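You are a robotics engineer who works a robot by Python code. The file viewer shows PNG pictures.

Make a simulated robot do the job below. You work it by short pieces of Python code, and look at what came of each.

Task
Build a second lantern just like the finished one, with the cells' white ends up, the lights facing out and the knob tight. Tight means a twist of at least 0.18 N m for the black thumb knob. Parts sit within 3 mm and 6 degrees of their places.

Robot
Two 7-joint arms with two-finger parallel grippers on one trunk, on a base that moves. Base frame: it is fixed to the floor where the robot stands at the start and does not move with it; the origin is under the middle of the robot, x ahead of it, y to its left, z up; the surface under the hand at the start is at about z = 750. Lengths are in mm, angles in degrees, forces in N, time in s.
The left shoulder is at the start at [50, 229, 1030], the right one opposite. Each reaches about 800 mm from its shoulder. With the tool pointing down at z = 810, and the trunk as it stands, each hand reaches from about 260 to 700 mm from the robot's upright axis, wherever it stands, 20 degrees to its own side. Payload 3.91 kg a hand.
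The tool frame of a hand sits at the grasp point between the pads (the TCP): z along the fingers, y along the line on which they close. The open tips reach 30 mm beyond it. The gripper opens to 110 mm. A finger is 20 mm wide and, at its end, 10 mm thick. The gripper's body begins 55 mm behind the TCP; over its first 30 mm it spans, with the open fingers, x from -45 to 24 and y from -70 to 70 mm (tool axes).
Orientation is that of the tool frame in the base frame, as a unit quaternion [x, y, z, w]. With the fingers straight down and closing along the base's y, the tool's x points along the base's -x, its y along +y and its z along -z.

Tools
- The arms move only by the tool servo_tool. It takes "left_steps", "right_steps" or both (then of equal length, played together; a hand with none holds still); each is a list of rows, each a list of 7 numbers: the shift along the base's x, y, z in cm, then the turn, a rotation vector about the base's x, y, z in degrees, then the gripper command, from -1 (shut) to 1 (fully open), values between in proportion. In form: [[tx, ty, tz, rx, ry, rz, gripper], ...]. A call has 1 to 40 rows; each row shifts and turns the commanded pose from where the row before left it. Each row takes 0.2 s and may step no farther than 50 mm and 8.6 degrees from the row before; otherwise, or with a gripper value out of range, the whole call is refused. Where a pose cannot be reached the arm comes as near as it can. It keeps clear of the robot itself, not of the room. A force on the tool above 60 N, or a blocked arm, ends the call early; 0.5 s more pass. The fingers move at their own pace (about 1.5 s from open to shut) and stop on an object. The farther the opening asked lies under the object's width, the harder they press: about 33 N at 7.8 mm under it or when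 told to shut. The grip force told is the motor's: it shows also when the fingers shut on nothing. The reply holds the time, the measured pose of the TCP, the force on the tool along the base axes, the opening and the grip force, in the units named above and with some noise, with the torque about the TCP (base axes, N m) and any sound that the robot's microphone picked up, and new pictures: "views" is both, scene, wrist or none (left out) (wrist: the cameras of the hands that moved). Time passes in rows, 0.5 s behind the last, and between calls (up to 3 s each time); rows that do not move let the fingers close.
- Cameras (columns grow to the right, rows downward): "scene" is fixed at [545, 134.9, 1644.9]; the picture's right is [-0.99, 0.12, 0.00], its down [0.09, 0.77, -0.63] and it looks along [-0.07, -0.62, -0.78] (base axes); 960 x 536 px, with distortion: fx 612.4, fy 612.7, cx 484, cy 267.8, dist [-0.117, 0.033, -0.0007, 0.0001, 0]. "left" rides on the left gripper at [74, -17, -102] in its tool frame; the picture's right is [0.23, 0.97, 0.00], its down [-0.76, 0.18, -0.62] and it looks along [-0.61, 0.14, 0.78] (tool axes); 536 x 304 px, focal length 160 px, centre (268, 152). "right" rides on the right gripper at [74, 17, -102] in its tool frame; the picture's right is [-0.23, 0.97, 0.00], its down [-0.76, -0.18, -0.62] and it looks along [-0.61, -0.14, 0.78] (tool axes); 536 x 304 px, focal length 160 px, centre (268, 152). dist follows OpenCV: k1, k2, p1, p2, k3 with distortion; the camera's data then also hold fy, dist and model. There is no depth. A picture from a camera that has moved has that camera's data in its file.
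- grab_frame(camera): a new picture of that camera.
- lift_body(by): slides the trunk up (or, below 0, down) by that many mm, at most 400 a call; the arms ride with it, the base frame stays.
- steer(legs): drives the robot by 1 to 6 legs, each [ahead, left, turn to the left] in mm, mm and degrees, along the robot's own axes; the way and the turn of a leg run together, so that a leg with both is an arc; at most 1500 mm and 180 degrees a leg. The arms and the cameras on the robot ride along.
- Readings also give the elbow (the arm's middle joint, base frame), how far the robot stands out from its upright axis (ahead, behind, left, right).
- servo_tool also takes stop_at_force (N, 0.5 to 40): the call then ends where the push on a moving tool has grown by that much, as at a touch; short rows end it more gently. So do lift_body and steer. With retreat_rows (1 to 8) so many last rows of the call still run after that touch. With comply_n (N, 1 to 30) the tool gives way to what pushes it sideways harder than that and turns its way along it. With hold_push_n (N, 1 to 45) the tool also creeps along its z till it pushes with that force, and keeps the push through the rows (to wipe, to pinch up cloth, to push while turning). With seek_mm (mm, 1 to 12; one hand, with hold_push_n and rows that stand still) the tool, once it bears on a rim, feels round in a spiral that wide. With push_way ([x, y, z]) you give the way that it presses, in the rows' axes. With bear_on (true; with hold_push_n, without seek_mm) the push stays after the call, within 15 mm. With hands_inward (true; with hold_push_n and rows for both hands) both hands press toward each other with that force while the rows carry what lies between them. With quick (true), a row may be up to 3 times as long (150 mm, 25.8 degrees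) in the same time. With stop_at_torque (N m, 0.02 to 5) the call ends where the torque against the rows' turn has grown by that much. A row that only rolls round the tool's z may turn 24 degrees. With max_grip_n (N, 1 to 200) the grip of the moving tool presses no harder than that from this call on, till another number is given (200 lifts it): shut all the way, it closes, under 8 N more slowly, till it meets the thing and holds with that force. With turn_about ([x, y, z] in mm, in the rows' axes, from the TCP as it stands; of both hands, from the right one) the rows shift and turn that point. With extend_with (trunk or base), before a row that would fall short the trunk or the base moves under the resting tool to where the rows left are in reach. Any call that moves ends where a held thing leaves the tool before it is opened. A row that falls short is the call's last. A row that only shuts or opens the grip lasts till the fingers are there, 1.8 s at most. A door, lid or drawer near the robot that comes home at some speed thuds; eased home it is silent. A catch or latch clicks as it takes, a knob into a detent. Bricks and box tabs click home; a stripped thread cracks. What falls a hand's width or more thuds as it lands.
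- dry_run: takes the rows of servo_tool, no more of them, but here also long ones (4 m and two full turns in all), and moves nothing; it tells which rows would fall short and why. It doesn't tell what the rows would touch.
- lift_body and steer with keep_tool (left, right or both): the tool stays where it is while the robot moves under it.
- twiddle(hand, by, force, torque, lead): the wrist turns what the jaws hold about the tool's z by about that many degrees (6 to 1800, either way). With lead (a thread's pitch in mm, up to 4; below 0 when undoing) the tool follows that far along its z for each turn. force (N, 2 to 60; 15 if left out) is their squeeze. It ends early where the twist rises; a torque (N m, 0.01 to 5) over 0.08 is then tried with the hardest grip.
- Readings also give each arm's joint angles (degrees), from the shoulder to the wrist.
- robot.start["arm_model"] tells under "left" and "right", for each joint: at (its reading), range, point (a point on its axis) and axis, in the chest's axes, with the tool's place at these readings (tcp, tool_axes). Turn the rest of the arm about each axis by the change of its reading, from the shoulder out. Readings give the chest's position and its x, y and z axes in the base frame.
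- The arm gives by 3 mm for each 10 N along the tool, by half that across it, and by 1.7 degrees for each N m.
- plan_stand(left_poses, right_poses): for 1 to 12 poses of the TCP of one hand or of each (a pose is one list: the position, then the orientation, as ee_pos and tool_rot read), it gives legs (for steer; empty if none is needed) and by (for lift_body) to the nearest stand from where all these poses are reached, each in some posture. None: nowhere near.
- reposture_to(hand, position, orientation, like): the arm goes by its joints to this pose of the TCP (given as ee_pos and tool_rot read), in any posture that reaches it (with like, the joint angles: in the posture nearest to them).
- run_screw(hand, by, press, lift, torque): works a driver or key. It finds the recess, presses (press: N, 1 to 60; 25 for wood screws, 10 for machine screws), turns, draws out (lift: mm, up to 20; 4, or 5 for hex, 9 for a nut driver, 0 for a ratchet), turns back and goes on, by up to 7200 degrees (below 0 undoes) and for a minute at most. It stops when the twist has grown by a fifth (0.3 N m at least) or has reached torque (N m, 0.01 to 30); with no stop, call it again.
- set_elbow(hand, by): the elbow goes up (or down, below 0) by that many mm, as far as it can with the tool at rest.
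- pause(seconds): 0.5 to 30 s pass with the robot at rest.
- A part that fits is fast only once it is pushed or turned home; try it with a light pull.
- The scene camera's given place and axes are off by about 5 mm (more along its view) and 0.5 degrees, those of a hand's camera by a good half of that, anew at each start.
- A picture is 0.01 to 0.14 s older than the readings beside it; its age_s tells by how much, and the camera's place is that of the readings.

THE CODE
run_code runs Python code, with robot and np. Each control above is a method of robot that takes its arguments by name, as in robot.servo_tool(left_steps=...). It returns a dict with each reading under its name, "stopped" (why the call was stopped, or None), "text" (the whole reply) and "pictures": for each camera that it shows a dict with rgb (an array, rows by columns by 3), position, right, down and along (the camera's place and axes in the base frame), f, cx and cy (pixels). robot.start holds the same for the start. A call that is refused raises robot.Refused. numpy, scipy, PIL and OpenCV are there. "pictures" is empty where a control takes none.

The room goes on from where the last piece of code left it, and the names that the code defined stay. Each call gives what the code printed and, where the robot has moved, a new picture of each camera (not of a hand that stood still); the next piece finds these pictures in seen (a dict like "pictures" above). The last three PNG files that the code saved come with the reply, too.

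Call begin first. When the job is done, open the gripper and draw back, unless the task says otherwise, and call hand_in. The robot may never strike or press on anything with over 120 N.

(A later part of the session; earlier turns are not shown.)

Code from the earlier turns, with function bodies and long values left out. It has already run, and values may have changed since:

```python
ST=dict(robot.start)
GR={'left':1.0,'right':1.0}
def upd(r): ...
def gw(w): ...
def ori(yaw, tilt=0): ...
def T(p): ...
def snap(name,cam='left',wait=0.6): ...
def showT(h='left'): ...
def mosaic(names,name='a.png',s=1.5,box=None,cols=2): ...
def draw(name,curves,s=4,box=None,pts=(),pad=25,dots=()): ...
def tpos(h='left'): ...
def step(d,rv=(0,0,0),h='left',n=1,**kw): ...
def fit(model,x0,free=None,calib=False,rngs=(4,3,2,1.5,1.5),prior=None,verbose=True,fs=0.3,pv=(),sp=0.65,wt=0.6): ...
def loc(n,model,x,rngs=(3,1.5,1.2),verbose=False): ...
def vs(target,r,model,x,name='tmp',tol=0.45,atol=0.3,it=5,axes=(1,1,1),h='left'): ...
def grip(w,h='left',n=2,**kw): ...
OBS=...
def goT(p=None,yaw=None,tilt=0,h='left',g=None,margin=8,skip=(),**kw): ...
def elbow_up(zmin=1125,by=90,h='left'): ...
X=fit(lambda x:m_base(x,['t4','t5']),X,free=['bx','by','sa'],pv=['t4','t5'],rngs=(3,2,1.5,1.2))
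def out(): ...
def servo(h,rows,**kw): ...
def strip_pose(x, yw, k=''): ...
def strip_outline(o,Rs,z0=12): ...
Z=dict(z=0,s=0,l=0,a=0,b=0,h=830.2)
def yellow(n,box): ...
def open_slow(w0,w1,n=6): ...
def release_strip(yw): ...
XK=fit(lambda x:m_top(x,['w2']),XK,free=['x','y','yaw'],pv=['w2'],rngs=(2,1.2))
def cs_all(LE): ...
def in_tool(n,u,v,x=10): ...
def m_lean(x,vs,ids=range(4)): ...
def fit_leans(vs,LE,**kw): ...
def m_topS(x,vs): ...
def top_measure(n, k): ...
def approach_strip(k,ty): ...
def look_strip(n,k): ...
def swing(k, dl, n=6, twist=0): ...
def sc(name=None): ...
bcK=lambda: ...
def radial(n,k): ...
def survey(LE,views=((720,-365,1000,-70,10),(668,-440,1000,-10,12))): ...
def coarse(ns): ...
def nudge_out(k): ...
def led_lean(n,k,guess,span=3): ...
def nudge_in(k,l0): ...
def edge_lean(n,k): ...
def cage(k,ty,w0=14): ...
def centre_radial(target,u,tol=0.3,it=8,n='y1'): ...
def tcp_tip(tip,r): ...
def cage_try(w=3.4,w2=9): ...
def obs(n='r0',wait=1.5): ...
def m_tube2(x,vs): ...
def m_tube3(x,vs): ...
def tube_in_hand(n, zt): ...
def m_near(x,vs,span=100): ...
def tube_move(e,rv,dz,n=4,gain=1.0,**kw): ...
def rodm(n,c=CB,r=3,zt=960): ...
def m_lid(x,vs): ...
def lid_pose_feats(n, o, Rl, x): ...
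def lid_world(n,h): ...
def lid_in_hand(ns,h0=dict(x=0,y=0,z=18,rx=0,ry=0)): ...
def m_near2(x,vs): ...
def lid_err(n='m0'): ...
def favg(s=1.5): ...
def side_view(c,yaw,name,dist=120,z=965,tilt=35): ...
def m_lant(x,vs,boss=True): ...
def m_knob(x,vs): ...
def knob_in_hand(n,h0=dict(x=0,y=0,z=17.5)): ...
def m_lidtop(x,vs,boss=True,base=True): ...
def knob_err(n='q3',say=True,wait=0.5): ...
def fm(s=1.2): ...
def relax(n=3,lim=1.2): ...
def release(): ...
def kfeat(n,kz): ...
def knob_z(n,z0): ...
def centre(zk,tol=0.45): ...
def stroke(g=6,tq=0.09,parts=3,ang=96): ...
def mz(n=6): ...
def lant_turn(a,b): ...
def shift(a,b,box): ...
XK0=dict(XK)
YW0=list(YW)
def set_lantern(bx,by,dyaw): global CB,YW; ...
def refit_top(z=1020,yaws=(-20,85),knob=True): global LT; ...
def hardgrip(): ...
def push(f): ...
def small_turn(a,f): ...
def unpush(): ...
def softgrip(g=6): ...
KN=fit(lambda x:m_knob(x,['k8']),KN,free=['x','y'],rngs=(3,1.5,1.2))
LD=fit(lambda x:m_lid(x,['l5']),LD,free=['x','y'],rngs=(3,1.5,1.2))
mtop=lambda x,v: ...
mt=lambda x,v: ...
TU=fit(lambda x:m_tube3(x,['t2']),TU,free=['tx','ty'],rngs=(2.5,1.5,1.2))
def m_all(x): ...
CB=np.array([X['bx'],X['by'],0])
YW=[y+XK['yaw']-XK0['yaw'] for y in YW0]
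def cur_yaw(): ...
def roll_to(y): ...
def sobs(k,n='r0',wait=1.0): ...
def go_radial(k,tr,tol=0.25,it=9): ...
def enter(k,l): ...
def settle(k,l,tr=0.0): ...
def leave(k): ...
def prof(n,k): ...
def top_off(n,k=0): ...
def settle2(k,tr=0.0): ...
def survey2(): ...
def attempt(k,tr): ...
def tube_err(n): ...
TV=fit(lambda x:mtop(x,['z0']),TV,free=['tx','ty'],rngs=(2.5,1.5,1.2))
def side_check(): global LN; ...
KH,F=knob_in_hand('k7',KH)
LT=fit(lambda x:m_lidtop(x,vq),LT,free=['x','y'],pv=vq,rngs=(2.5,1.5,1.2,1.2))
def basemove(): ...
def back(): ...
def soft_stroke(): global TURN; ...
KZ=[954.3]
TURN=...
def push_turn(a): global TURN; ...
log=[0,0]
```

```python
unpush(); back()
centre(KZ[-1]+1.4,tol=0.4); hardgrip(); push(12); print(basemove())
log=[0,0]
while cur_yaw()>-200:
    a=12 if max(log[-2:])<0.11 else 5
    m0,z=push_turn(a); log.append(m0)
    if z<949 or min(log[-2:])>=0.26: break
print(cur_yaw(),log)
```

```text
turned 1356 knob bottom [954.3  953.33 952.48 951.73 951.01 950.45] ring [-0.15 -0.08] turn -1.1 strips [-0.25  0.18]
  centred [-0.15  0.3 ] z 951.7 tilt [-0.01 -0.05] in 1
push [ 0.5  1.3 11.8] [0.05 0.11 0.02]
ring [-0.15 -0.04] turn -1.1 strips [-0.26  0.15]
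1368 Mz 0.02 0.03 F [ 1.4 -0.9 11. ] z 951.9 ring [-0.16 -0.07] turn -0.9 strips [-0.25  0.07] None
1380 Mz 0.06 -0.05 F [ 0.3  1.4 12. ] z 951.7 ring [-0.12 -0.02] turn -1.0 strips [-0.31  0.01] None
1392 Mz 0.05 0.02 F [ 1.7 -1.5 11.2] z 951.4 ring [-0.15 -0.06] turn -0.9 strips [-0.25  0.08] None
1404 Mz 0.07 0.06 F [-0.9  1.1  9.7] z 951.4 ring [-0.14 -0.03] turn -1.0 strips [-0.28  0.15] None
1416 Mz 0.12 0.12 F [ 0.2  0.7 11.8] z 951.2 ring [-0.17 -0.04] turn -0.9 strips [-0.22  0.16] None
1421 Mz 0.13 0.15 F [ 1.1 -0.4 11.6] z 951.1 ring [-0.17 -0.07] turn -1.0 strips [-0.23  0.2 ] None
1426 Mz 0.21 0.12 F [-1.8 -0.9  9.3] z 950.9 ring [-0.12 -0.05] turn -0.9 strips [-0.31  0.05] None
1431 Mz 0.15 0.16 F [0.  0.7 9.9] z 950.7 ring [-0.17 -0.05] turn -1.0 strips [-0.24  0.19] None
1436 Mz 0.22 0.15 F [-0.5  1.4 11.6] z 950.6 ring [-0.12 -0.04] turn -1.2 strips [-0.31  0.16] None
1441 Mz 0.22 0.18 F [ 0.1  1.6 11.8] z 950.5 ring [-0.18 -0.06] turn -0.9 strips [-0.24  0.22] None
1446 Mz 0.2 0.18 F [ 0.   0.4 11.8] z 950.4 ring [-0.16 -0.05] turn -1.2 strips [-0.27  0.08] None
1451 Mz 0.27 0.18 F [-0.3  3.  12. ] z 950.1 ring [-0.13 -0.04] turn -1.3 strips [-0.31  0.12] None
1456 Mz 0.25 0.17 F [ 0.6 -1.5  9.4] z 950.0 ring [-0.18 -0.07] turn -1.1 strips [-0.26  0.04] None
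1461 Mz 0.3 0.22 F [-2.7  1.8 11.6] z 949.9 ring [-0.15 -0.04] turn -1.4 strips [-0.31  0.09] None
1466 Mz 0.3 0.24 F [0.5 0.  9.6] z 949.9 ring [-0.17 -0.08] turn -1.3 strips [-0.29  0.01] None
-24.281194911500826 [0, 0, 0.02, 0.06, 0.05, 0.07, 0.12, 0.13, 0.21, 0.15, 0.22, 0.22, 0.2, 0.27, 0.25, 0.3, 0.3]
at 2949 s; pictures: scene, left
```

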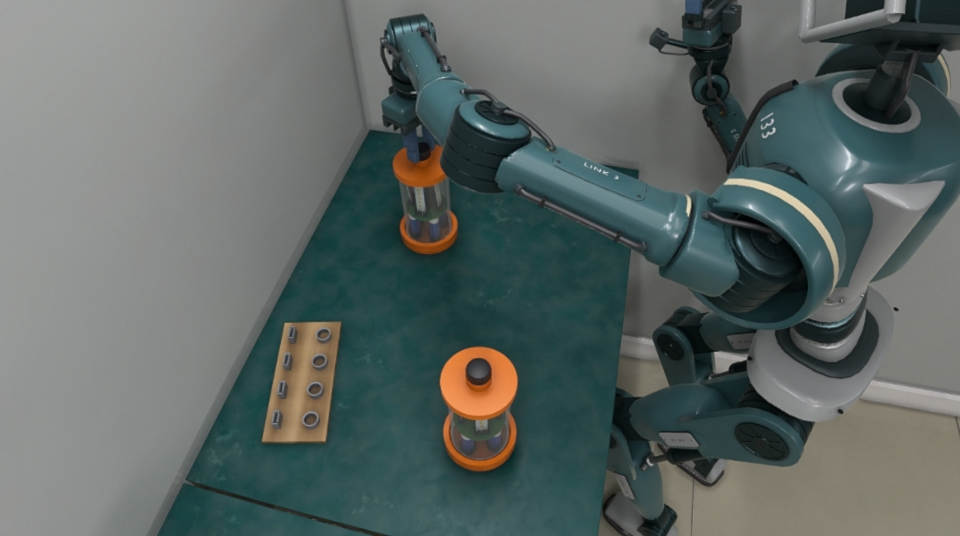

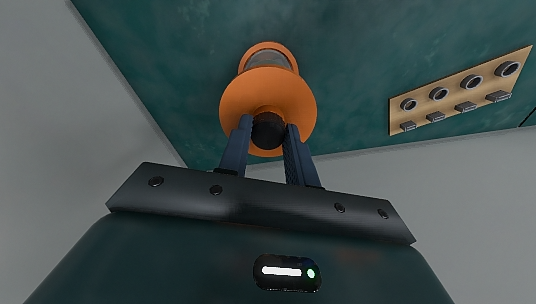

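```python
for i in range(8):
    upd(robot.pause(seconds=3)); v,F=mz(3); print(np.round(v.mean(),3),np.round(F,1))
    if v.mean()<0.06: break
for i in range(10):
    F,M=fm(0.8); print(F,M[2],basemove())
    if F[2]<1.8: break
    Fl=F[:2]*(np.hypot(*F[:2])>1.0)
    step([*np.clip(Fl*0.1,-0.4,0.4),min(1.6,max(1,F[2]*0.2))],n=6)
servo('left',[[0,0,0,0,0,0,-1]]*3,max_grip_n=12); servo('left',[[0,0,0,0,0,0,-1]]*3,max_grip_n=5)
print(release()); print(basemove()); e,rv,b=knob_err(); print(knob_z('q3',950.2))
step([0,0,45],n=6); grip(100,n=3,max_grip_n=200); OBS['boss']=(CB[0],CB[1],17,968)
side_check()
```

```text
0.067 [ 0.7 -0.3  9.2]
0.03 [ 1.  -0.1  9.3]
[0.7 0.2 9.4] 0.06 ring [-0.17 -0.06] turn -1.4 strips [-0.28  0.14]
[ 0.7 -1.   5.8] 0.06 ring [-0.18 -0.07] turn -1.2 strips [-0.28  0.04]
[ 1.6 -1.2  6.4] 0.05 ring [-0.17 -0.06] turn -1.2 strips [-0.29  0.03]
[0.5 0.5 4.9] -0.01 ring [-0.17 -0.07] turn -1.2 strips [-0.28  0.05]
[ 0.9 -2.4  1.4] -0.02 ring [-0.16 -0.04] turn -1.3 strips [-0.32  0.07]
[ 0.6 -0.6  2.7]
ring [-0.13 -0.04] turn -1.4 strips [-0.3   0.05]
yaw -25 bottom z 948.3 err [0.6  0.16] tilt fix [0.02 0.04] F [ 0.4 -0.1 -0.5]
949.5886443549407
left T [ 748.37 -450.26 1027.4 ] yaw -24.7 tilt 0.1 roll -0.1 F [-0.77  1.   -0.2 ] M [ 0.01 -0.01  0.01] w 99.6 gf 0.1 el [ 575. -202. 1225.] q [ 109.   24. -113.   57.  112.  -87.   34.] 
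left T [ 685.64 -388.2   983.7 ] yaw -45.1 tilt 22.4 roll 0.2 F [-0.28 -0.1  -0.1 ] M [-0.01 -0.   -0.04] w 99.6 gf 0.0 el [ 560.  -52. 1214.] q [ 114.   52. -117.  107.   88.  -61.   40.] 
left T [ 704.55 -348.42  921.2 ] yaw -67.8 tilt 34.9 roll -0.1 F [-0.39  0.5  -1.2 ] M [ 0.04 -0.01  0.  ] w 99.6 gf 0.0 el [ 541.   14. 1161.] q [ 103.   67. -117.  106.   90.  -39.    1.] 
left T [ 648.89 -407.01  920.8 ] yaw -24.1 tilt 35.3 roll 0.0 F [-0.58  0.75  0.8 ] M [0.01 0.   0.01] w 99.6 gf 0.0 el [ 577.  -76. 1167.] q [ 100.   48. -114.  120.   50.  -68.   89.] 
n 373 mad 0.11 lz=921.38(0.54) ex=0.51(0.38) ey=-0.08(0.35)
dp {'n0': [1.2, 0.3, 0.7], 'n1': [0.1, 1.0, 1.3], 'n2': [0.4, -0.3, 0.5]}
at 2985 s; pictures: scene, left, v099.png
```

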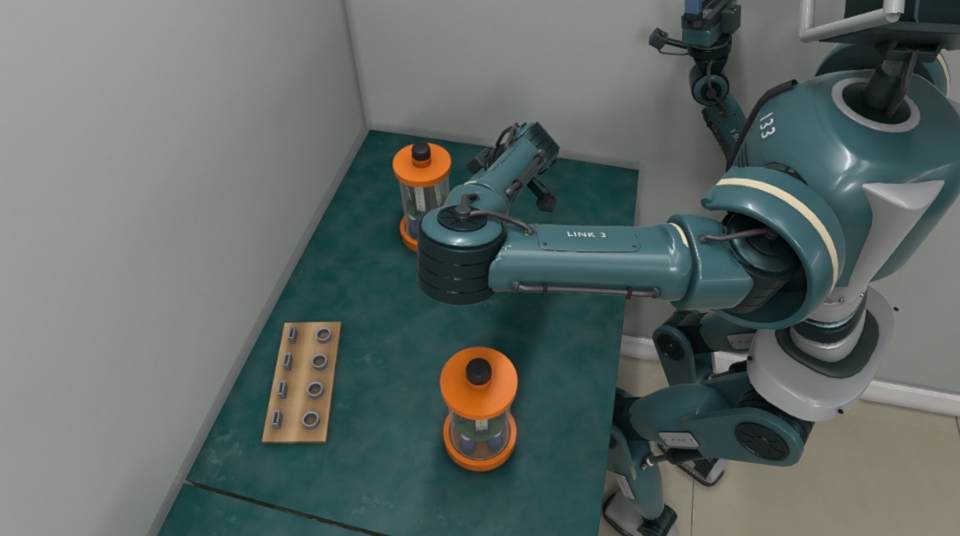

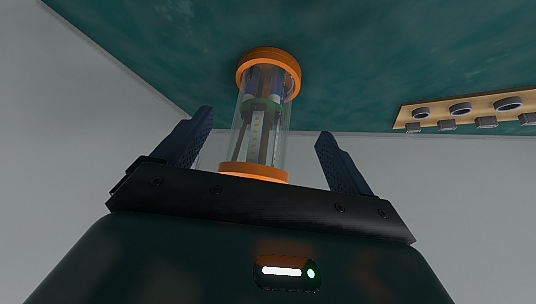

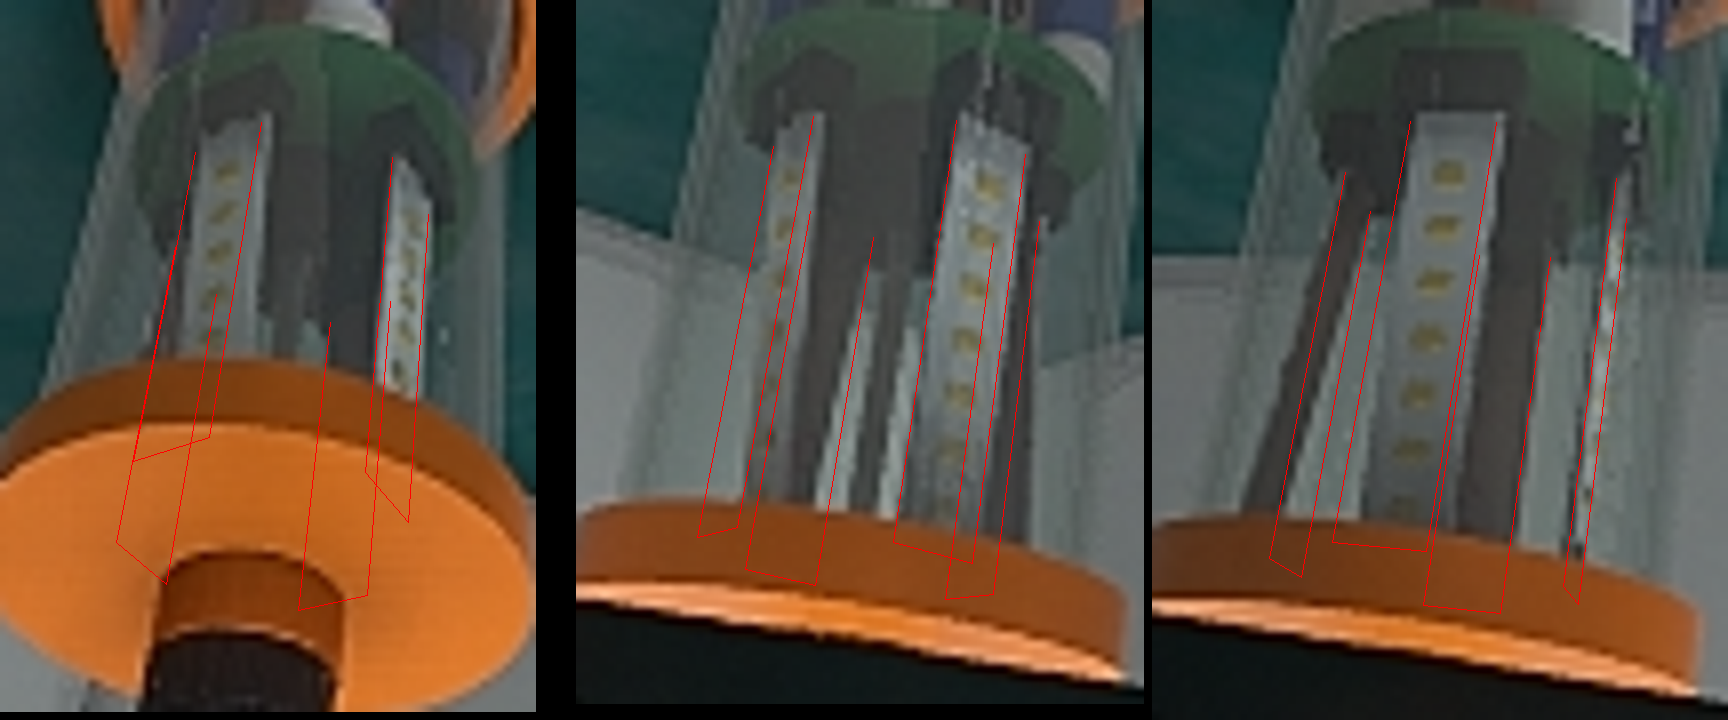

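```python
goT([650,-410,1022],-24,10,g=gw(42))
x=refit_top(z=1022,yaws=(-20,-110)); CB=np.array([x['bx'],x['by'],0]); print(CB)
goT([CB[0],CB[1],1000],-160,0,g=gw(42),skip=('rod','boss')); step([0,0,0],[0,0,-42],n=6)
e,rv,b=knob_err(); step([e[0],e[1],953-b[2]],n=4,stop_at_force=3); centre(951.6); hardgrip(); push(12)
UND=0
for a in (5,10,15,20,20,30):
    m0,z=push_turn(-a); UND+=a
unpush(); servo('left',[[0,0,0,0,0,0,-1]]*3,max_grip_n=6)
step([0,0,0],[0,0,186],n=28,comply_n=1); UND+=186; KZ=[950.6]
for s in range(4):
    release(); elbow_up(1170,50); step([0,0,0],[0,0,-203-cur_yaw()],n=18); e,rv,b=knob_err(say=False); KZ.append(knob_z('q3',KZ[-1]+0.8)); print('knob bottom',np.round(KZ,2))
    centre(KZ[-1],tol=0.6); softgrip()
    o_=step([0,0,0],[0,0,288],n=38,comply_n=1); UND+=288; print('   ',np.round(T(ST['left_ft_force']),1),o_['stopped'])
print(UND); showT()
```

```text
left T [ 649.12 -411.91 1020.5 ] yaw -23.9 tilt 9.7 roll -0.1 F [-0.19 -0.07  0.2 ] M [-0.    0.01  0.  ] w 42.4 gf 0.0 el [ 575. -102. 1214.] q [ 110.   43. -104.  101.   96.  -82.   62.] 
  (clear 24 boss)
  (clear 20 boss)
n 227 mad 0.15 x=748.57(0.47) y=-451.30(0.47) bx=748.15(0.49) by=-451.48(0.49)
dp {'q0': [-0.3, 0.1, -0.8], 'q1': [0.3, -0.1, -0.1]}
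[ 748.15 -451.48    0.  ]
left T [ 748.35 -450.79 1001.1 ] yaw -160.0 tilt -0.0 roll -0.2 F [-0.69 -0.14 -0.3 ] M [-0.    0.04  0.01] w 42.4 gf 0.0 el [ 586. -198. 1183.] q [ 99.  26. -98.  58.  99. -91. -99.] 
yaw 158 bottom z 967.7 err [ 1.61 -1.04] tilt fix [-0.32  0.08] F [-0.9 -0.2  0.9]
  centred [-0.81  0.12] z 953.3 tilt [-0.32  0.08] in 6
push [ 0.9  0.8 10.4] [ 0.06  0.   -0.03]
1461 Mz -0.25 -0.25 F [ 1.3 -1.1 11.9] z 953.1 ring [-0.08 -0.02] turn -1.3 strips [-0.32  0.05] None
1451 Mz -0.19 -0.23 F [ 2.9  1.8 11.8] z 953.1 ring [-0.1  -0.01] turn -1.2 strips [-0.26  0.13] None
1436 Mz -0.18 -0.16 F [ 0.3  1.1 10.2] z 953.0 ring [-0.07  0.02] turn -1.4 strips [-0.28  0.09] None
1416 Mz -0.11 -0.04 F [-0.5  1.4 10.5] z 953.0 ring [-0.02  0.04] turn -1.5 strips [-0.33  0.1 ] None
1396 Mz -0.06 -0.01 F [-0.6  3.  12.1] z 952.9 ring [-0.01  0.03] turn -1.4 strips [-0.33  0.08] None
1366 Mz -0.06 -0.03 F [-2.5  3.3 11.6] z 953.6 ring [0.02 0.01] turn -1.6 strips [-0.37  0.07] None
knob bottom [950.6  951.48]
  centred [ 0.26 -0.24] z 951.8 tilt [ 0.03 -0.24] in 3
    [-0.9 -0.4  0.3] None
  elbow [ 589. -198. 1126.] -> [ 583. -199. 1179.]
knob bottom [950.6  951.48 952.11]
  centred [0.11 0.5 ] z 952.4 tilt [-0.13 -0.09] in 0
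    [-0.2 -0.2 -0.5] None
  elbow [ 590. -197. 1128.] -> [ 591. -198. 1174.]
knob bottom [950.6  951.48 952.11 952.9 ]
  centred [ 0.14 -0.18] z 952.4 tilt [-0.2   0.02] in 2
    [ 0.7 -0.5 -0.5] None
  elbow [ 587. -200. 1125.] -> [ 589. -196. 1178.]
knob bottom [950.6  951.48 952.11 952.9  953.67]
  centred [ 0.25 -0.29] z 954.4 tilt [-0.15  0.02] in 1
    [ 0.4 -3.2 -0.5] None
1438
left T [ 749.28 -451.95  988.5 ] yaw 85.3 tilt -0.3 roll -0.1 F [ 0.36 -3.16 -0.5 ] M [-0.01 -0.   -0.01] w 31.5 gf 6.8 el [ 592. -202. 1129.] q [  87.   26.  -75.   59.   81. -100.  147.]
at 3138 s; pictures: scene, left
```

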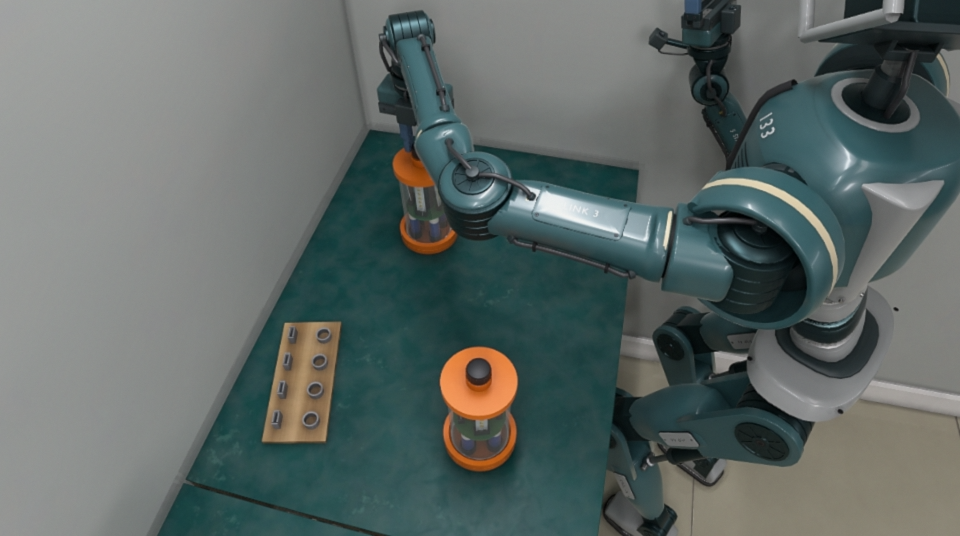

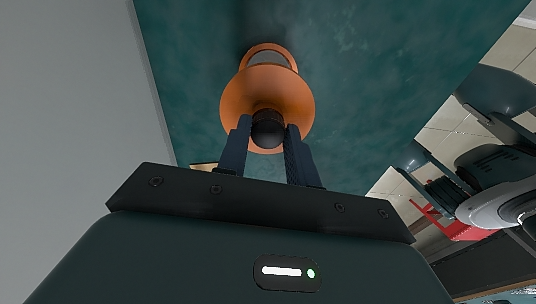

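```python
def pgrip(f=15):
    GR['left']=gw(36); servo('left',[[0,0,0,0,0,0,GR['left']]]*2,max_grip_n=3); GR['left']=-1.0; servo('left',[[0,0,0,0,0,0,-1]]*9,max_grip_n=3); F1,_=fm(0.6)
    servo('left',[[0,0,0,0,0,0,-1]]*4,max_grip_n=12); servo('left',[[0,0,0,0,0,0,-1]]*5,max_grip_n=200); F2,_=fm(0.6)
    step([0,0,-f*0.42],n=12); F3,_=fm(0.8); print('  grip',F1,F2,'pushed',F3)
def pturn(a,f=15,say=True):
    global TURN
    F=T(ST['left_mean force']); dz=-np.clip((f-F[2])*0.15,-0.4,0.6)-a/360; Fl=F[:2]*(np.hypot(*F[:2])>1.5)
    o_=step([*np.clip(Fl*0.07,-0.4,0.4),dz],[0,0,-a],n=max(4,int(abs(a)/3))); TURN+=a; m0=ST['left_moment'][2]
    e,rv,b=knob_err(say=False); F=T(ST['left_mean force'])
    if say: print(TURN,'Mz',m0,'F',np.round(F,1),'z %.1f'%b[2],basemove(),o_['stopped'] or '')
    return m0,b[2],F
release(); elbow_up(1180,60); step([0,0,0],[0,0,-200],n=14); e,rv,b=knob_err(); KZ.append(knob_z('q3',KZ[-1]+0.8)); print(KZ[-1])
snap('SR','scene',wait=0); centre(KZ[-1]+2.5,tol=0.4); pgrip()
for i in range(7): pturn(-24)
for g in (24,18,14,11,8,6,4,2):
    servo('left',[[0,0,0,0,0,0,-1]]*4,max_grip_n=g); e,rv,b=knob_err(say=False); print(g,np.round(T(ST['left_mean force']),1),'z %.1f'%b[2],ST['left_grasp_force'],basemove())
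```

```text
elbow [ 589. -201. 1128.] -> [ 586. -199. 1184.]
yaw -115 bottom z 955.5 err [1.88 1.98] tilt fix [ 0.13 -0.02] F [-0.4 -0.9 -0.6]
956.5047182916635
  centred [ 0.13 -1.26] z 959.8 tilt [ 0.07 -0.02] in 6
  grip [ 0.2 -0.8 -0. ] [ 0.   0.2 -0. ] pushed [ 1.4  1.  10. ]
1342 Mz -0.07 F [ 0.5 -0.2 11. ] z 960.4 ring [ 0.02 -0.01] turn 0.1 strips [-0.   -0.09] 
1318 Mz 0.0 F [-2.4  1.3 13.1] z 959.6 ring [0.03 0.03] turn 0.1 strips [-0.02 -0.01] 
1294 Mz -0.04 F [-1.5  0.4 13.6] z 959.4 ring [0.03 0.01] turn -0.0 strips [-0.05 -0.12] 
1270 Mz -0.03 F [-0.5 -0.3 10.7] z 959.6 ring [-0.02 -0.03] turn 0.2 strips [ 0.02 -0.07] 
1246 Mz -0.06 F [-0.4 -0.5 14.8] z 959.4 ring [-0.03 -0.03] turn 0.2 strips [ 0.01 -0.06] 
1222 Mz -0.06 F [-1.5 -2.3 14.6] z 959.3 ring [-0.03 -0.02] turn 0.3 strips [ 0.   -0.08] 
1198 Mz -0.03 F [-2.4 -0.7 14.3] z 959.5 ring [0.02 0.01] turn 0.2 strips [-0.06 -0.1 ] 
24 [-2.  -2.1 14.1] z 959.4 20.4 ring [-0.02  0.  ] turn 0.3 strips [-0.04 -0.1 ]
18 [-1.7 -2.3 13.8] z 959.4 20.3 ring [-0.03  0.  ] turn 0.4 strips [-0.03 -0.08]
14 [-1.3 -2.  12.7] z 958.5 13.6 ring [-0.04  0.01] turn 0.4 strips [-0.02 -0.08]
11 [-0.7 -0.7 11.1] z 957.5 10.0 ring [-0.03  0.01] turn 0.2 strips [-0.03 -0.07]
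8 [-1.  -0.5 10.5] z 957.5 10.1 ring [-0.02  0.02] turn 0.0 strips [-0.04 -0.07]
6 [-0.5 -0.6  8.4] z 955.9 6.9 ring [-0.05  0.01] turn 0.2 strips [-0.02 -0.08]
4 [ 0.2 -1.2  4.5] z 954.2 3.6 ring [-0.05  0.01] turn 0.2 strips [-0.01 -0.07]
2 [-0.5 -0.8  4.8] z 954.0 3.2 ring [-0.06  0.01] turn 0.2 strips [-0.   -0.08]
at 3194 s; pictures: scene, left
```

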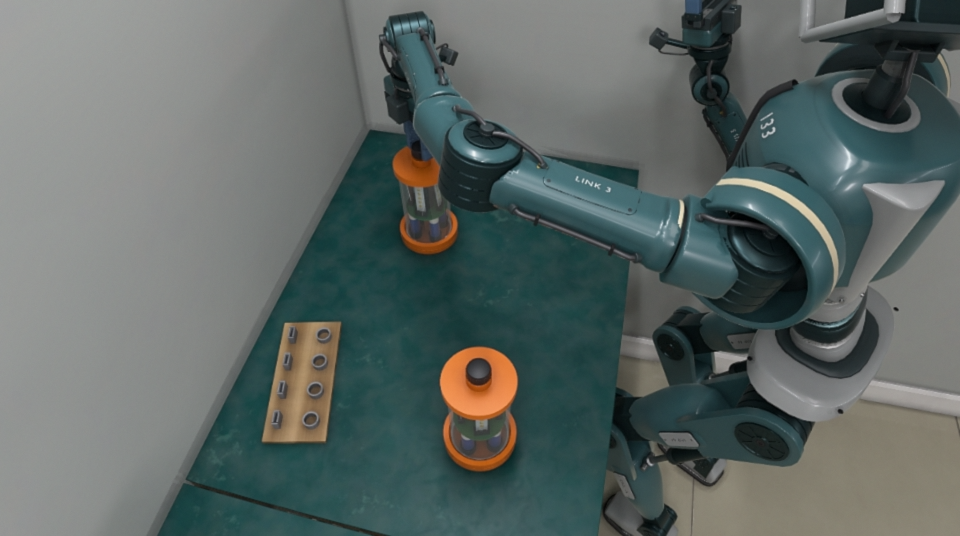

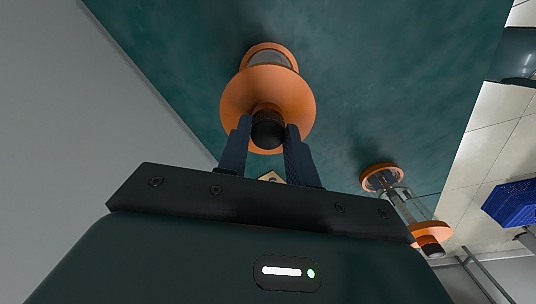

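```python
def knob_away():
    global KN,KH
    servo('left',[[0,0,0,0,0,0,-1]]*4,max_grip_n=12)
    step([0,0,3],n=5); print(fm(0.6))
    o_=step([0,0,7],n=10,stop_at_force=5); print(o_['stopped'],fm(0.6)); assert not o_['stopped']
    step([0,0,42],n=6); snap('k7'); KH,F=knob_in_hand('k7',dict(x=0,y=0,z=16))
    goT([690,-260,1035],0,0,say=False); elbow_up(1180,60); goT([690,-260,802],0,0,say=False)
    o_=step([0,0,790-tpos()[2]],n=4,stop_at_force=2.5); o_=step([0,0,-11],n=13,stop_at_force=2.5); print(o_['stopped']); assert o_['stopped']
    servo('left',[[0,0,0,0,0,0,-1]]*2,max_grip_n=3); grip(50,n=8); KN.update(x=tpos()[0],y=tpos()[1])
    step([0,0,40],n=5); snap('k8'); KN=fit(lambda x:m_knob(x,['k8']),KN,free=['x','y'],rngs=(3,1.5,1.2)); grip(50,n=1,max_grip_n=200)
knob_away(); OBS['boss']=(CB[0],CB[1],17,951)
goT([690,-270,1020],-30,0,say=False); x=refit_top(z=1020,yaws=(0,-60)); CB=np.array([x['bx'],x['by'],0]); print(CB,LT)
```

```text
(array([-1. , -2.6,  0.4]), array([-0.07,  0.07, -0.02]))
None (array([-0. , -2.5,  0. ]), array([-0.08, -0.01,  0.01]))
n 54 mad 0.31 x=0.16(0.32) y=-0.11(0.20) z=16.37(0.54)
  (clear 20 table)
stopped in row 13 (left hand): the force on the tool changed by as much as was asked; the commanded pose now lies on the row's line, as far along as the tool got
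left T [ 689.77 -259.61  783.1 ] yaw 0.3 tilt 0.1 roll 0.1 F [ 0.57 -0.12 -0.3 ] M [-0.01 -0.01 -0.03] w 49.9 gf 0.0 el [ 559.  -27. 1106.] q [  82.   59. -110.   92.   84.  -64.   66.] 
n 66 mad 0.15 x=688.66(0.12) y=-260.18(0.15)
left T [ 689.01 -259.88  821.4 ] yaw 0.3 tilt 0.1 roll 0.1 F [-0.23  0.66 -0.3 ] M [ 0.01 -0.02  0.  ] w 49.9 gf 0.1 el [ 555.  -13. 1123.] q [  86.   61. -108.   96.   85.  -69.   66.] 
n 232 mad 0.19 x=748.89(0.47) y=-451.52(0.47) bx=748.75(0.49) by=-451.50(0.50)
dp {'q0': [-0.1, 0.7, -0.3], 'q1': [0.1, -0.7, -0.6]}
[ 748.75 -451.5     0.  ] {'x': np.float64(748.8857459690523), 'y': np.float64(-451.5177192917332), 'z1': np.float64(934.7253072650155), 'z2': np.float64(948.3436644285553), 'r': 49.8, 'br': 16.7}
at 3223 s; pictures: scene, left
```

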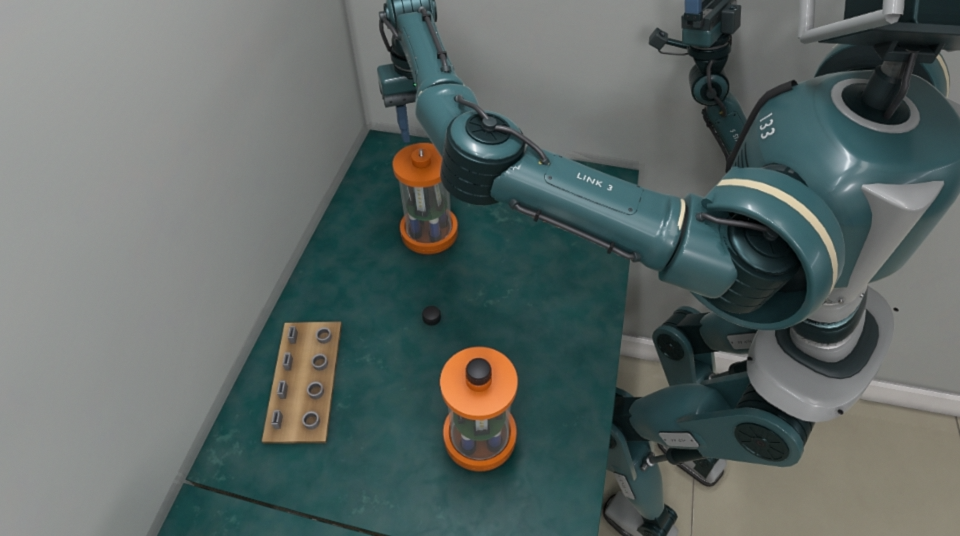

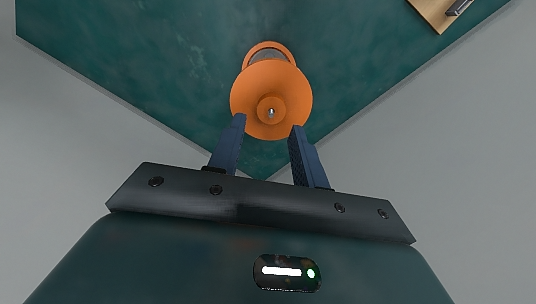

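```python
grip(50,n=3); mlt=lambda x,v:m_lidtop(x,v,base=False)
p,r=vs([LT['x'],LT['y'],1010],ori(-60,0),mlt,LT,'q3',tol=0.9,atol=0.4,it=3,axes=(1,1,0))
step([0,0,968.5-p[2]],n=9,stop_at_force=3); assert not ST['stopped']
p,r=vs([LT['x'],LT['y'],968],ori(-60,0),mlt,LT,'q3',tol=0.6,atol=0.7,it=4,axes=(1,1,0)); print(p)
grip(39,n=3); grip(0,n=8,max_grip_n=7)
for i in range(5):
    F,M=fm(0.6); o_=step([np.clip(F[0]*0.1,-0.4,0.4),np.clip(F[1]*0.1,-0.4,0.4),9],n=6,stop_at_force=5); print(F,o_['stopped'])
    assert not o_['stopped']
grip(0,n=3,max_grip_n=20); step([0,0,25],n=3); snap('l8'); LH=lid_in_hand(['l8']); assert LH['z']<24
OBS.pop('boss',None); OBS['tube']=(CB[0],CB[1],45,931)
goT([560,-340,1037],-60,0,say=False); goT([540,-320,818],-60,0,say=False)
o_=step([0,0,784+LH['z']-tpos()[2]],n=4,stop_at_force=3); o_=step([0,0,-10],n=13,stop_at_force=2.5); print(o_['stopped']); assert o_['stopped']
servo('left',[[0,0,0,0,0,0,-1]]*2,max_grip_n=3); grip(56,n=8); LD.update(x=tpos()[0],y=tpos()[1])
step([0,0,35],n=5); snap('l5'); LD=fit(lambda x:m_lid(x,['l5']),LD,free=['x','y'],rngs=(3,1.5,1.2)); grip(110,n=2,max_grip_n=200)
goT([570,-350,1020],-60,0,say=False); goT([CB[0],CB[1],1005],-60,0,skip=('rod',)); elbow_up(1170,50)
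snap('z0'); loc('z0',lambda x:m_near(x,['z0']),X); TV.update(tx=CB[0],ty=CB[1],tz=930.2)
TV=fit(lambda x:mtop(x,['z0']),TV,free=['tx','ty'],rngs=(2.5,1.5,1.2)); print(TV['tx']-CB[0],TV['ty']-CB[1])
mosaic([draw('z0',[strip_outline(*strip_pose(Z,YW[k])) for k in range(4)],8,pad=24)],out())
```

```text
left T [ 745.41 -452.67 1019.9 ] yaw -60.2 tilt -0.4 roll 0.5 F [-0.75 -0.58  0.4 ] M [ 0.01 -0.01  0.03] w 49.9 gf 0.1 el [ 582. -202. 1190.] q [101.  25. -96.  57.  99. -94.   1.] 
  vs [ 3.56  2.71 -0.  ] [-0.46  0.04  0.22] dp [ 0.06 -0.77 -0.92]
  vs [-0.29  0.6  -0.  ] [ 0.06 -0.3  -0.24] dp [-0.98 -0.67 -0.28]
  vs [-0.13 -0.1  -0.  ] [ 0.14 -0.35 -0.28] dp [-0.62  0.3   0.26]
[ 749.02 -451.42  969.96]
left T [ 749.45 -450.3   969.5 ] yaw -59.7 tilt -0.1 roll -0.4 F [ 0.38  0.13 -0.6 ] M [-0.01 -0.01 -0.03] w 39.0 gf 0.2 el [ 589. -198. 1162.] q [ 95.  27. -97.  58.  97. -89.   2.] 
left T [ 749.45 -450.3   969.5 ] yaw -59.7 tilt -0.1 roll -0.4 F [-0.22 -0.29 -0.4 ] M [0.01 0.01 0.  ] w 32.9 gf 8.3 el [ 589. -198. 1162.] q [ 95.  27. -97.  58.  97. -89.   2.] 
[-0.3 -0.2 -0.1] None
[-0.6  0.4 -0.7] None
[ 0.2  0.4 -0.5] None
[ 0.3  0.  -0.7] None
[-0.1  0.  -0.2] None
left T [ 748.81 -450.   1014.7 ] yaw -59.7 tilt -0.1 roll -0.4 F [-0.25  0.12 -0.4 ] M [-0.03 -0.02  0.02] w 32.5 gf 19.2 el [ 587. -198. 1183.] q [ 99.  26. -95.  57.  98. -94.   1.] 
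n 92 mad 0.20 x=0.57(0.18) y=-0.08(0.15) z=19.53(0.27) rx=-0.18(0.37) ry=-0.34(0.34)
stopped in row 7 (left hand): the force on the tool changed by as much as was asked; the commanded pose now lies on the row's line, as far along as the tool got
left T [ 540.22 -320.88  797.  ] yaw -60.1 tilt 0.2 roll 0.1 F [-1.46  0.23 -0.4 ] M [ 0.02  0.02 -0.04] w 56.2 gf 0.1 el [ 567.  -48. 1104.] q [  82.   54. -112.  120.   71.  -68.   40.] 
n 110 mad 0.18 x=537.91(0.11) y=-322.35(0.11)
left T [ 539.46 -320.83  832.3 ] yaw -60.1 tilt 0.1 roll 0.1 F [-1.07 -0.27 -0.1 ] M [ 0.03  0.01 -0.01] w 110.1 gf 0.0 el [ 567.  -38. 1117.] q [  86.   56. -110.  123.   75.  -72.   39.] 
left T [ 746.9  -449.08 1001.8 ] yaw -59.6 tilt -0.5 roll -0.4 F [-0.72 -0.36  0.2 ] M [-0.01  0.02 -0.03] w 110.1 gf 0.0 el [ 587. -196. 1179.] q [ 99.  26. -97.  58.  99. -92.   2.] 
n 60 mad 0.33 tx=748.47(0.17) ty=-451.44(0.16)
-0.28612603674218917 0.055544522561433496
at 3262 s; pictures: scene, left, v100.png
```

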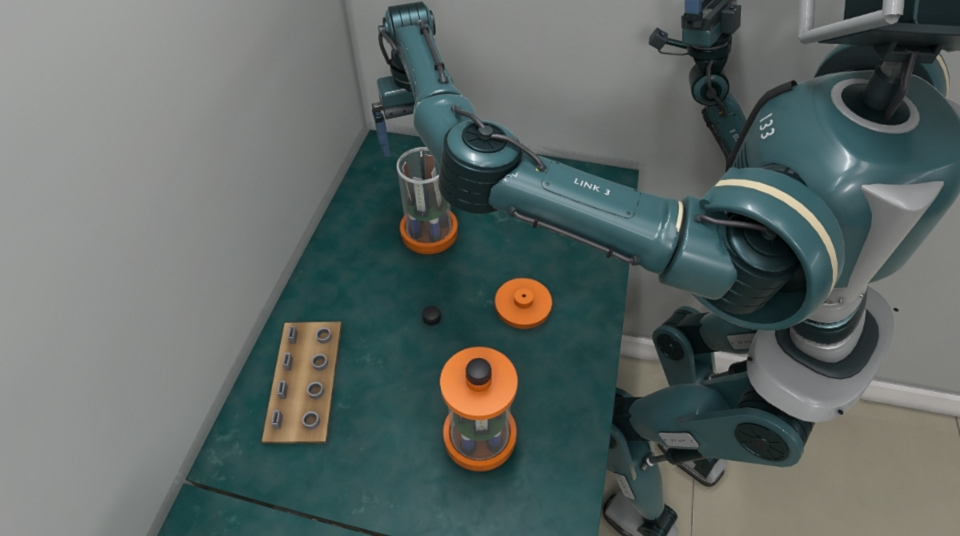

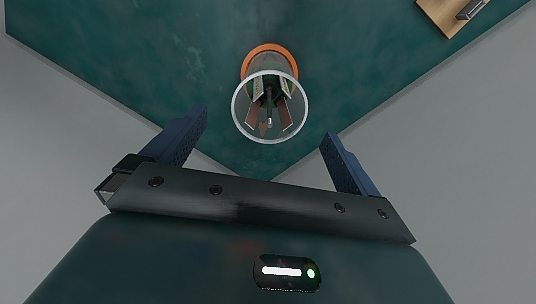

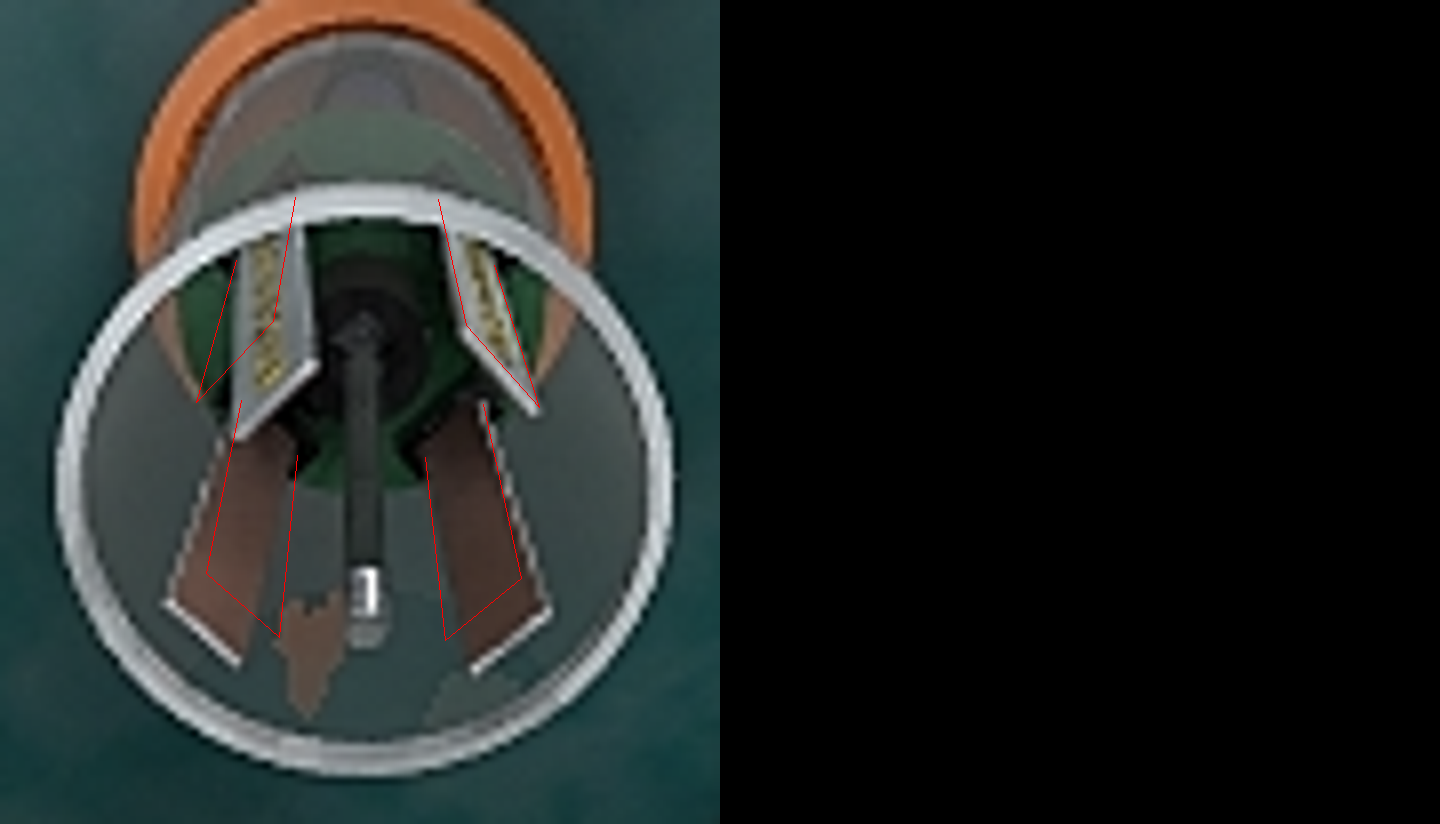

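```python
p,r=vs([TV['tx'],TV['ty'],1000],ori(-60,0),mt,X,'t5',tol=1.0,atol=0.28,it=4,axes=(1,1,0))
step([0,0,924-p[2]],n=12,stop_at_force=3); assert not ST['stopped']
p,r=vs([TV['tx'],TV['ty'],924],ori(-60,0),mt,X,'t5',tol=0.6,atol=0.55,it=4,axes=(1,1,0)); print(p); ZB=p[2]-764
grip(96,n=4); grip(0,n=8,max_grip_n=6); grip(0,n=4,max_grip_n=20)
step([0,0,15],n=6,stop_at_force=5); assert not ST['stopped']
snap('t7'); TH_,F=tube_in_hand('t7',p[2]-930.2); OBS.pop('tube',None); TT=CB+[-0.3,0,0]
for dz in (15,15,15,20,40):
    e,rv,b=tube_err('u1'); o_=step([*np.clip(e*0.5,-0.7,0.7),dz],n=6,stop_at_force=4); assert not o_['stopped']
step([0,0,1150-tpos()[2]],n=10)
goT([600,-470,1150],-60,0,step=20,say=False); goT([560,-480,950],-60,0,say=False); goT([480,-550,926],-60,0,say=False)
o_=step([0,0,757+ZB-tpos()[2]],n=4,stop_at_force=3); o_=step([0,0,-10],n=13,stop_at_force=2.5); print(o_['stopped']); assert o_['stopped']
grip(0,n=3,max_grip_n=3); grip(108,n=10); TU.update(tx=tpos()[0],ty=tpos()[1])
step([0,0,30],n=5,stop_at_force=3); assert not ST['stopped']; step([0,0,40],n=4); grip(100,n=2,max_grip_n=200)
snap('t2'); TU=fit(lambda x:m_tube3(x,['t2']),TU,free=['tx','ty'],rngs=(2.5,1.5,1.2)); OBS['tube']=(TU['tx'],TU['ty'],45,919)
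goT([620,-470,1020],-60,0,say=False)
ns=[]
for i,(a,b_,c_,y,t) in enumerate(((722,-368,1000,-70,10),(672,-443,1000,-10,12),(748,-451,1008,60,0),(748,-451,1008,-40,0))):
    goT([a,b_,c_],y,t,g=gw(100),say=False,skip=('rod',)); snap('z%d'%i); ns.append('z%d'%i)
x=fit(m_all,dict(XK,bx=X['bx'],by=X['by']),free=['x','y','z','yaw','bx','by'],pv=ns,rngs=(2.5,1.5,1.2,1.2))
X['bx'],X['by']=x['bx'],x['by']; XK.update(x=x['x'],y=x['y'],yaw=x['yaw']); CB=np.array([X['bx'],X['by'],0]); YW=[y+XK['yaw']-XK0['yaw'] for y in YW0]; print(YW)
OBS['rod']=(CB[0],CB[1],3,961); OBS['base']=(CB[0],CB[1],55,774)
LE=coarse(ns[:2]); print(LE); XL=fit_leans(ns[:3],LE)
```

```text
vs [ 2.63 -0.48 -0.  ] [-0.07 -0.35 -0.36] dp [ 0.09 -0.41 -0.46]
  vs [-1.07  0.24 -0.  ] [-0.21  0.1   0.09] dp [ 0.18 -0.2   0.24]
  vs [-1.2   0.03 -0.  ] [ 0.39 -0.34  0.05] dp [ 0.23 -0.21  0.39]
  vs [ 0.09  0.5  -0.  ] [-0.03  0.24 -0.07] dp [-0.07  0.17 -0.16]
  vs [-0.57 -0.53 -0.  ] [ 0.01  0.28 -0.21] dp [0.24 0.99 0.31]
  vs [-0.63 -0.54 -0.  ] [ 0.02  0.29 -0.21] dp [0.29 1.   0.27]
  vs [-0.04  1.2  -0.  ] [-0.01  0.24 -0.17] dp [ 0.07 -0.56  0.39]
  vs [ 0.2   0.12 -0.  ] [ 0.06  0.31 -0.22] dp [ 0.23  0.17 -0.13]
[ 748.27 -451.56  925.29]
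left T [ 748.78 -449.9   924.4 ] yaw -59.8 tilt 0.2 roll 0.3 F [0.88 0.2  0.2 ] M [0.01 0.04 0.01] w 96.0 gf 0.1 el [ 589. -194. 1143.] q [ 91.  27. -98.  59.  95. -84.   2.] 
left T [ 749.16 -449.77  924.4 ] yaw -59.8 tilt 0.2 roll 0.3 F [-0.31 -0.32  0.3 ] M [0.03 0.   0.02] w 87.9 gf 6.9 el [ 589. -194. 1143.] q [ 91.  27. -98.  59.  95. -84.   2.] 
left T [ 749.16 -449.77  924.4 ] yaw -59.8 tilt 0.2 roll 0.3 F [ 0.45 -0.69 -0.1 ] M [-0.02 -0.04  0.01] w 87.5 gf 19.2 el [ 589. -194. 1143.] q [ 91.  27. -98.  59.  95. -84.   2.] 
n 65 mad 0.15 ax=0.20(0.22) ay=-0.01(0.19) bx=0.69(0.21) by=-0.75(0.21) z=-5.21(0.59)
bottom z 779.5 err [-0.55 -0.27] tilt fix [0.05 0.03] F [ 0.9 -0.1 -0.9]
bottom z 793.5 err [-0.11  0.22] tilt fix [ 0.01 -0.05] F [-0.  -0.5 -1.3]
bottom z 808.1 err [ 0.03 -0.26] tilt fix [0.1  0.02] F [-0.3  0.1 -0.1]
bottom z 823.5 err [ 0.42 -0.07] tilt fix [0.06 0.02] F [-0.5  0.5 -1.2]
bottom z 843.2 err [0.61 0.08] tilt fix [ 0.05 -0.01] F [-0.8  1.2 -1.1]
stopped in row 13 (left hand): the force on the tool changed by as much as was asked; the commanded pose now lies on the row's line, as far along as the tool got
left T [ 482.25 -549.28  913.  ] yaw -59.9 tilt -0.0 roll -0.2 F [-0.25 -0.19  0.2 ] M [ 0.   -0.01 -0.02] w 88.0 gf 3.9 el [ 572. -267. 1154.] q [  94.   13. -101.   96.   93.  -80.   52.] 
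left T [ 482.25 -549.28  913.1 ] yaw -59.9 tilt -0.0 roll -0.2 F [ 0.1  -0.28 -0.4 ] M [ 0.   -0.04  0.  ] w 108.4 gf 0.0 el [ 572. -267. 1154.] q [  94.   13. -101.   96.   93.  -80.   52.] 
left T [ 481.87 -549.73  980.7 ] yaw -59.9 tilt -0.0 roll -0.2 F [-0.6 -0.1 -0.5] M [ 0.   -0.01 -0.01] w 100.1 gf 0.0 el [ 570. -263. 1186.] q [ 99.  14. -95.  96.  99. -86.  51.] 
n 113 mad 0.20 tx=481.15(0.13) ty=-550.29(0.12)
n 1064 mad 0.20 x=747.97(0.35) y=-451.81(0.34) z=826.98(0.35) yaw=86.75(0.25) bx=748.45(0.34) by=-451.89(0.34)
dp {'z0': [1.2, -0.4, 0.4], 'z1': [-0.6, -0.3, -0.5], 'z2': [0.3, 0.4, 0.4], 'z3': [-0.8, 0.3, -0.5]}
[np.float64(-3.24718331541456), np.float64(86.75281668458544), np.float64(176.75281668458544), np.float64(-93.24718331541456)]
[np.float64(5.20000000000001), np.float64(-4.999999999999999), np.float64(-5.199999999999999), np.float64(-0.19999999999999485)]
0 yaw -3 lean 5.3 side -0.4 twist -2.6 foot -0.7 0.4 z 830.5 | middle in 3.4 top in 7.6 lat 0.7
1 yaw 87 lean -5.4 side 0.2 twist -0.9 foot 0.8 0.3 z 830.3 | middle in -3.5 top in -7.7 lat 0.1
2 yaw 177 lean -5.3 side 0.0 twist 0.2 foot 0.5 -0.0 z 830.3 | middle in -3.7 top in -7.8 lat -0.1
3 yaw -93 lean 0.2 side 0.0 twist -1.3 foot -0.2 -0.0 z 830.1 | middle in -0.0 top in 0.1 lat -0.1
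at 3325 s; pictures: scene, left, v101.png
```

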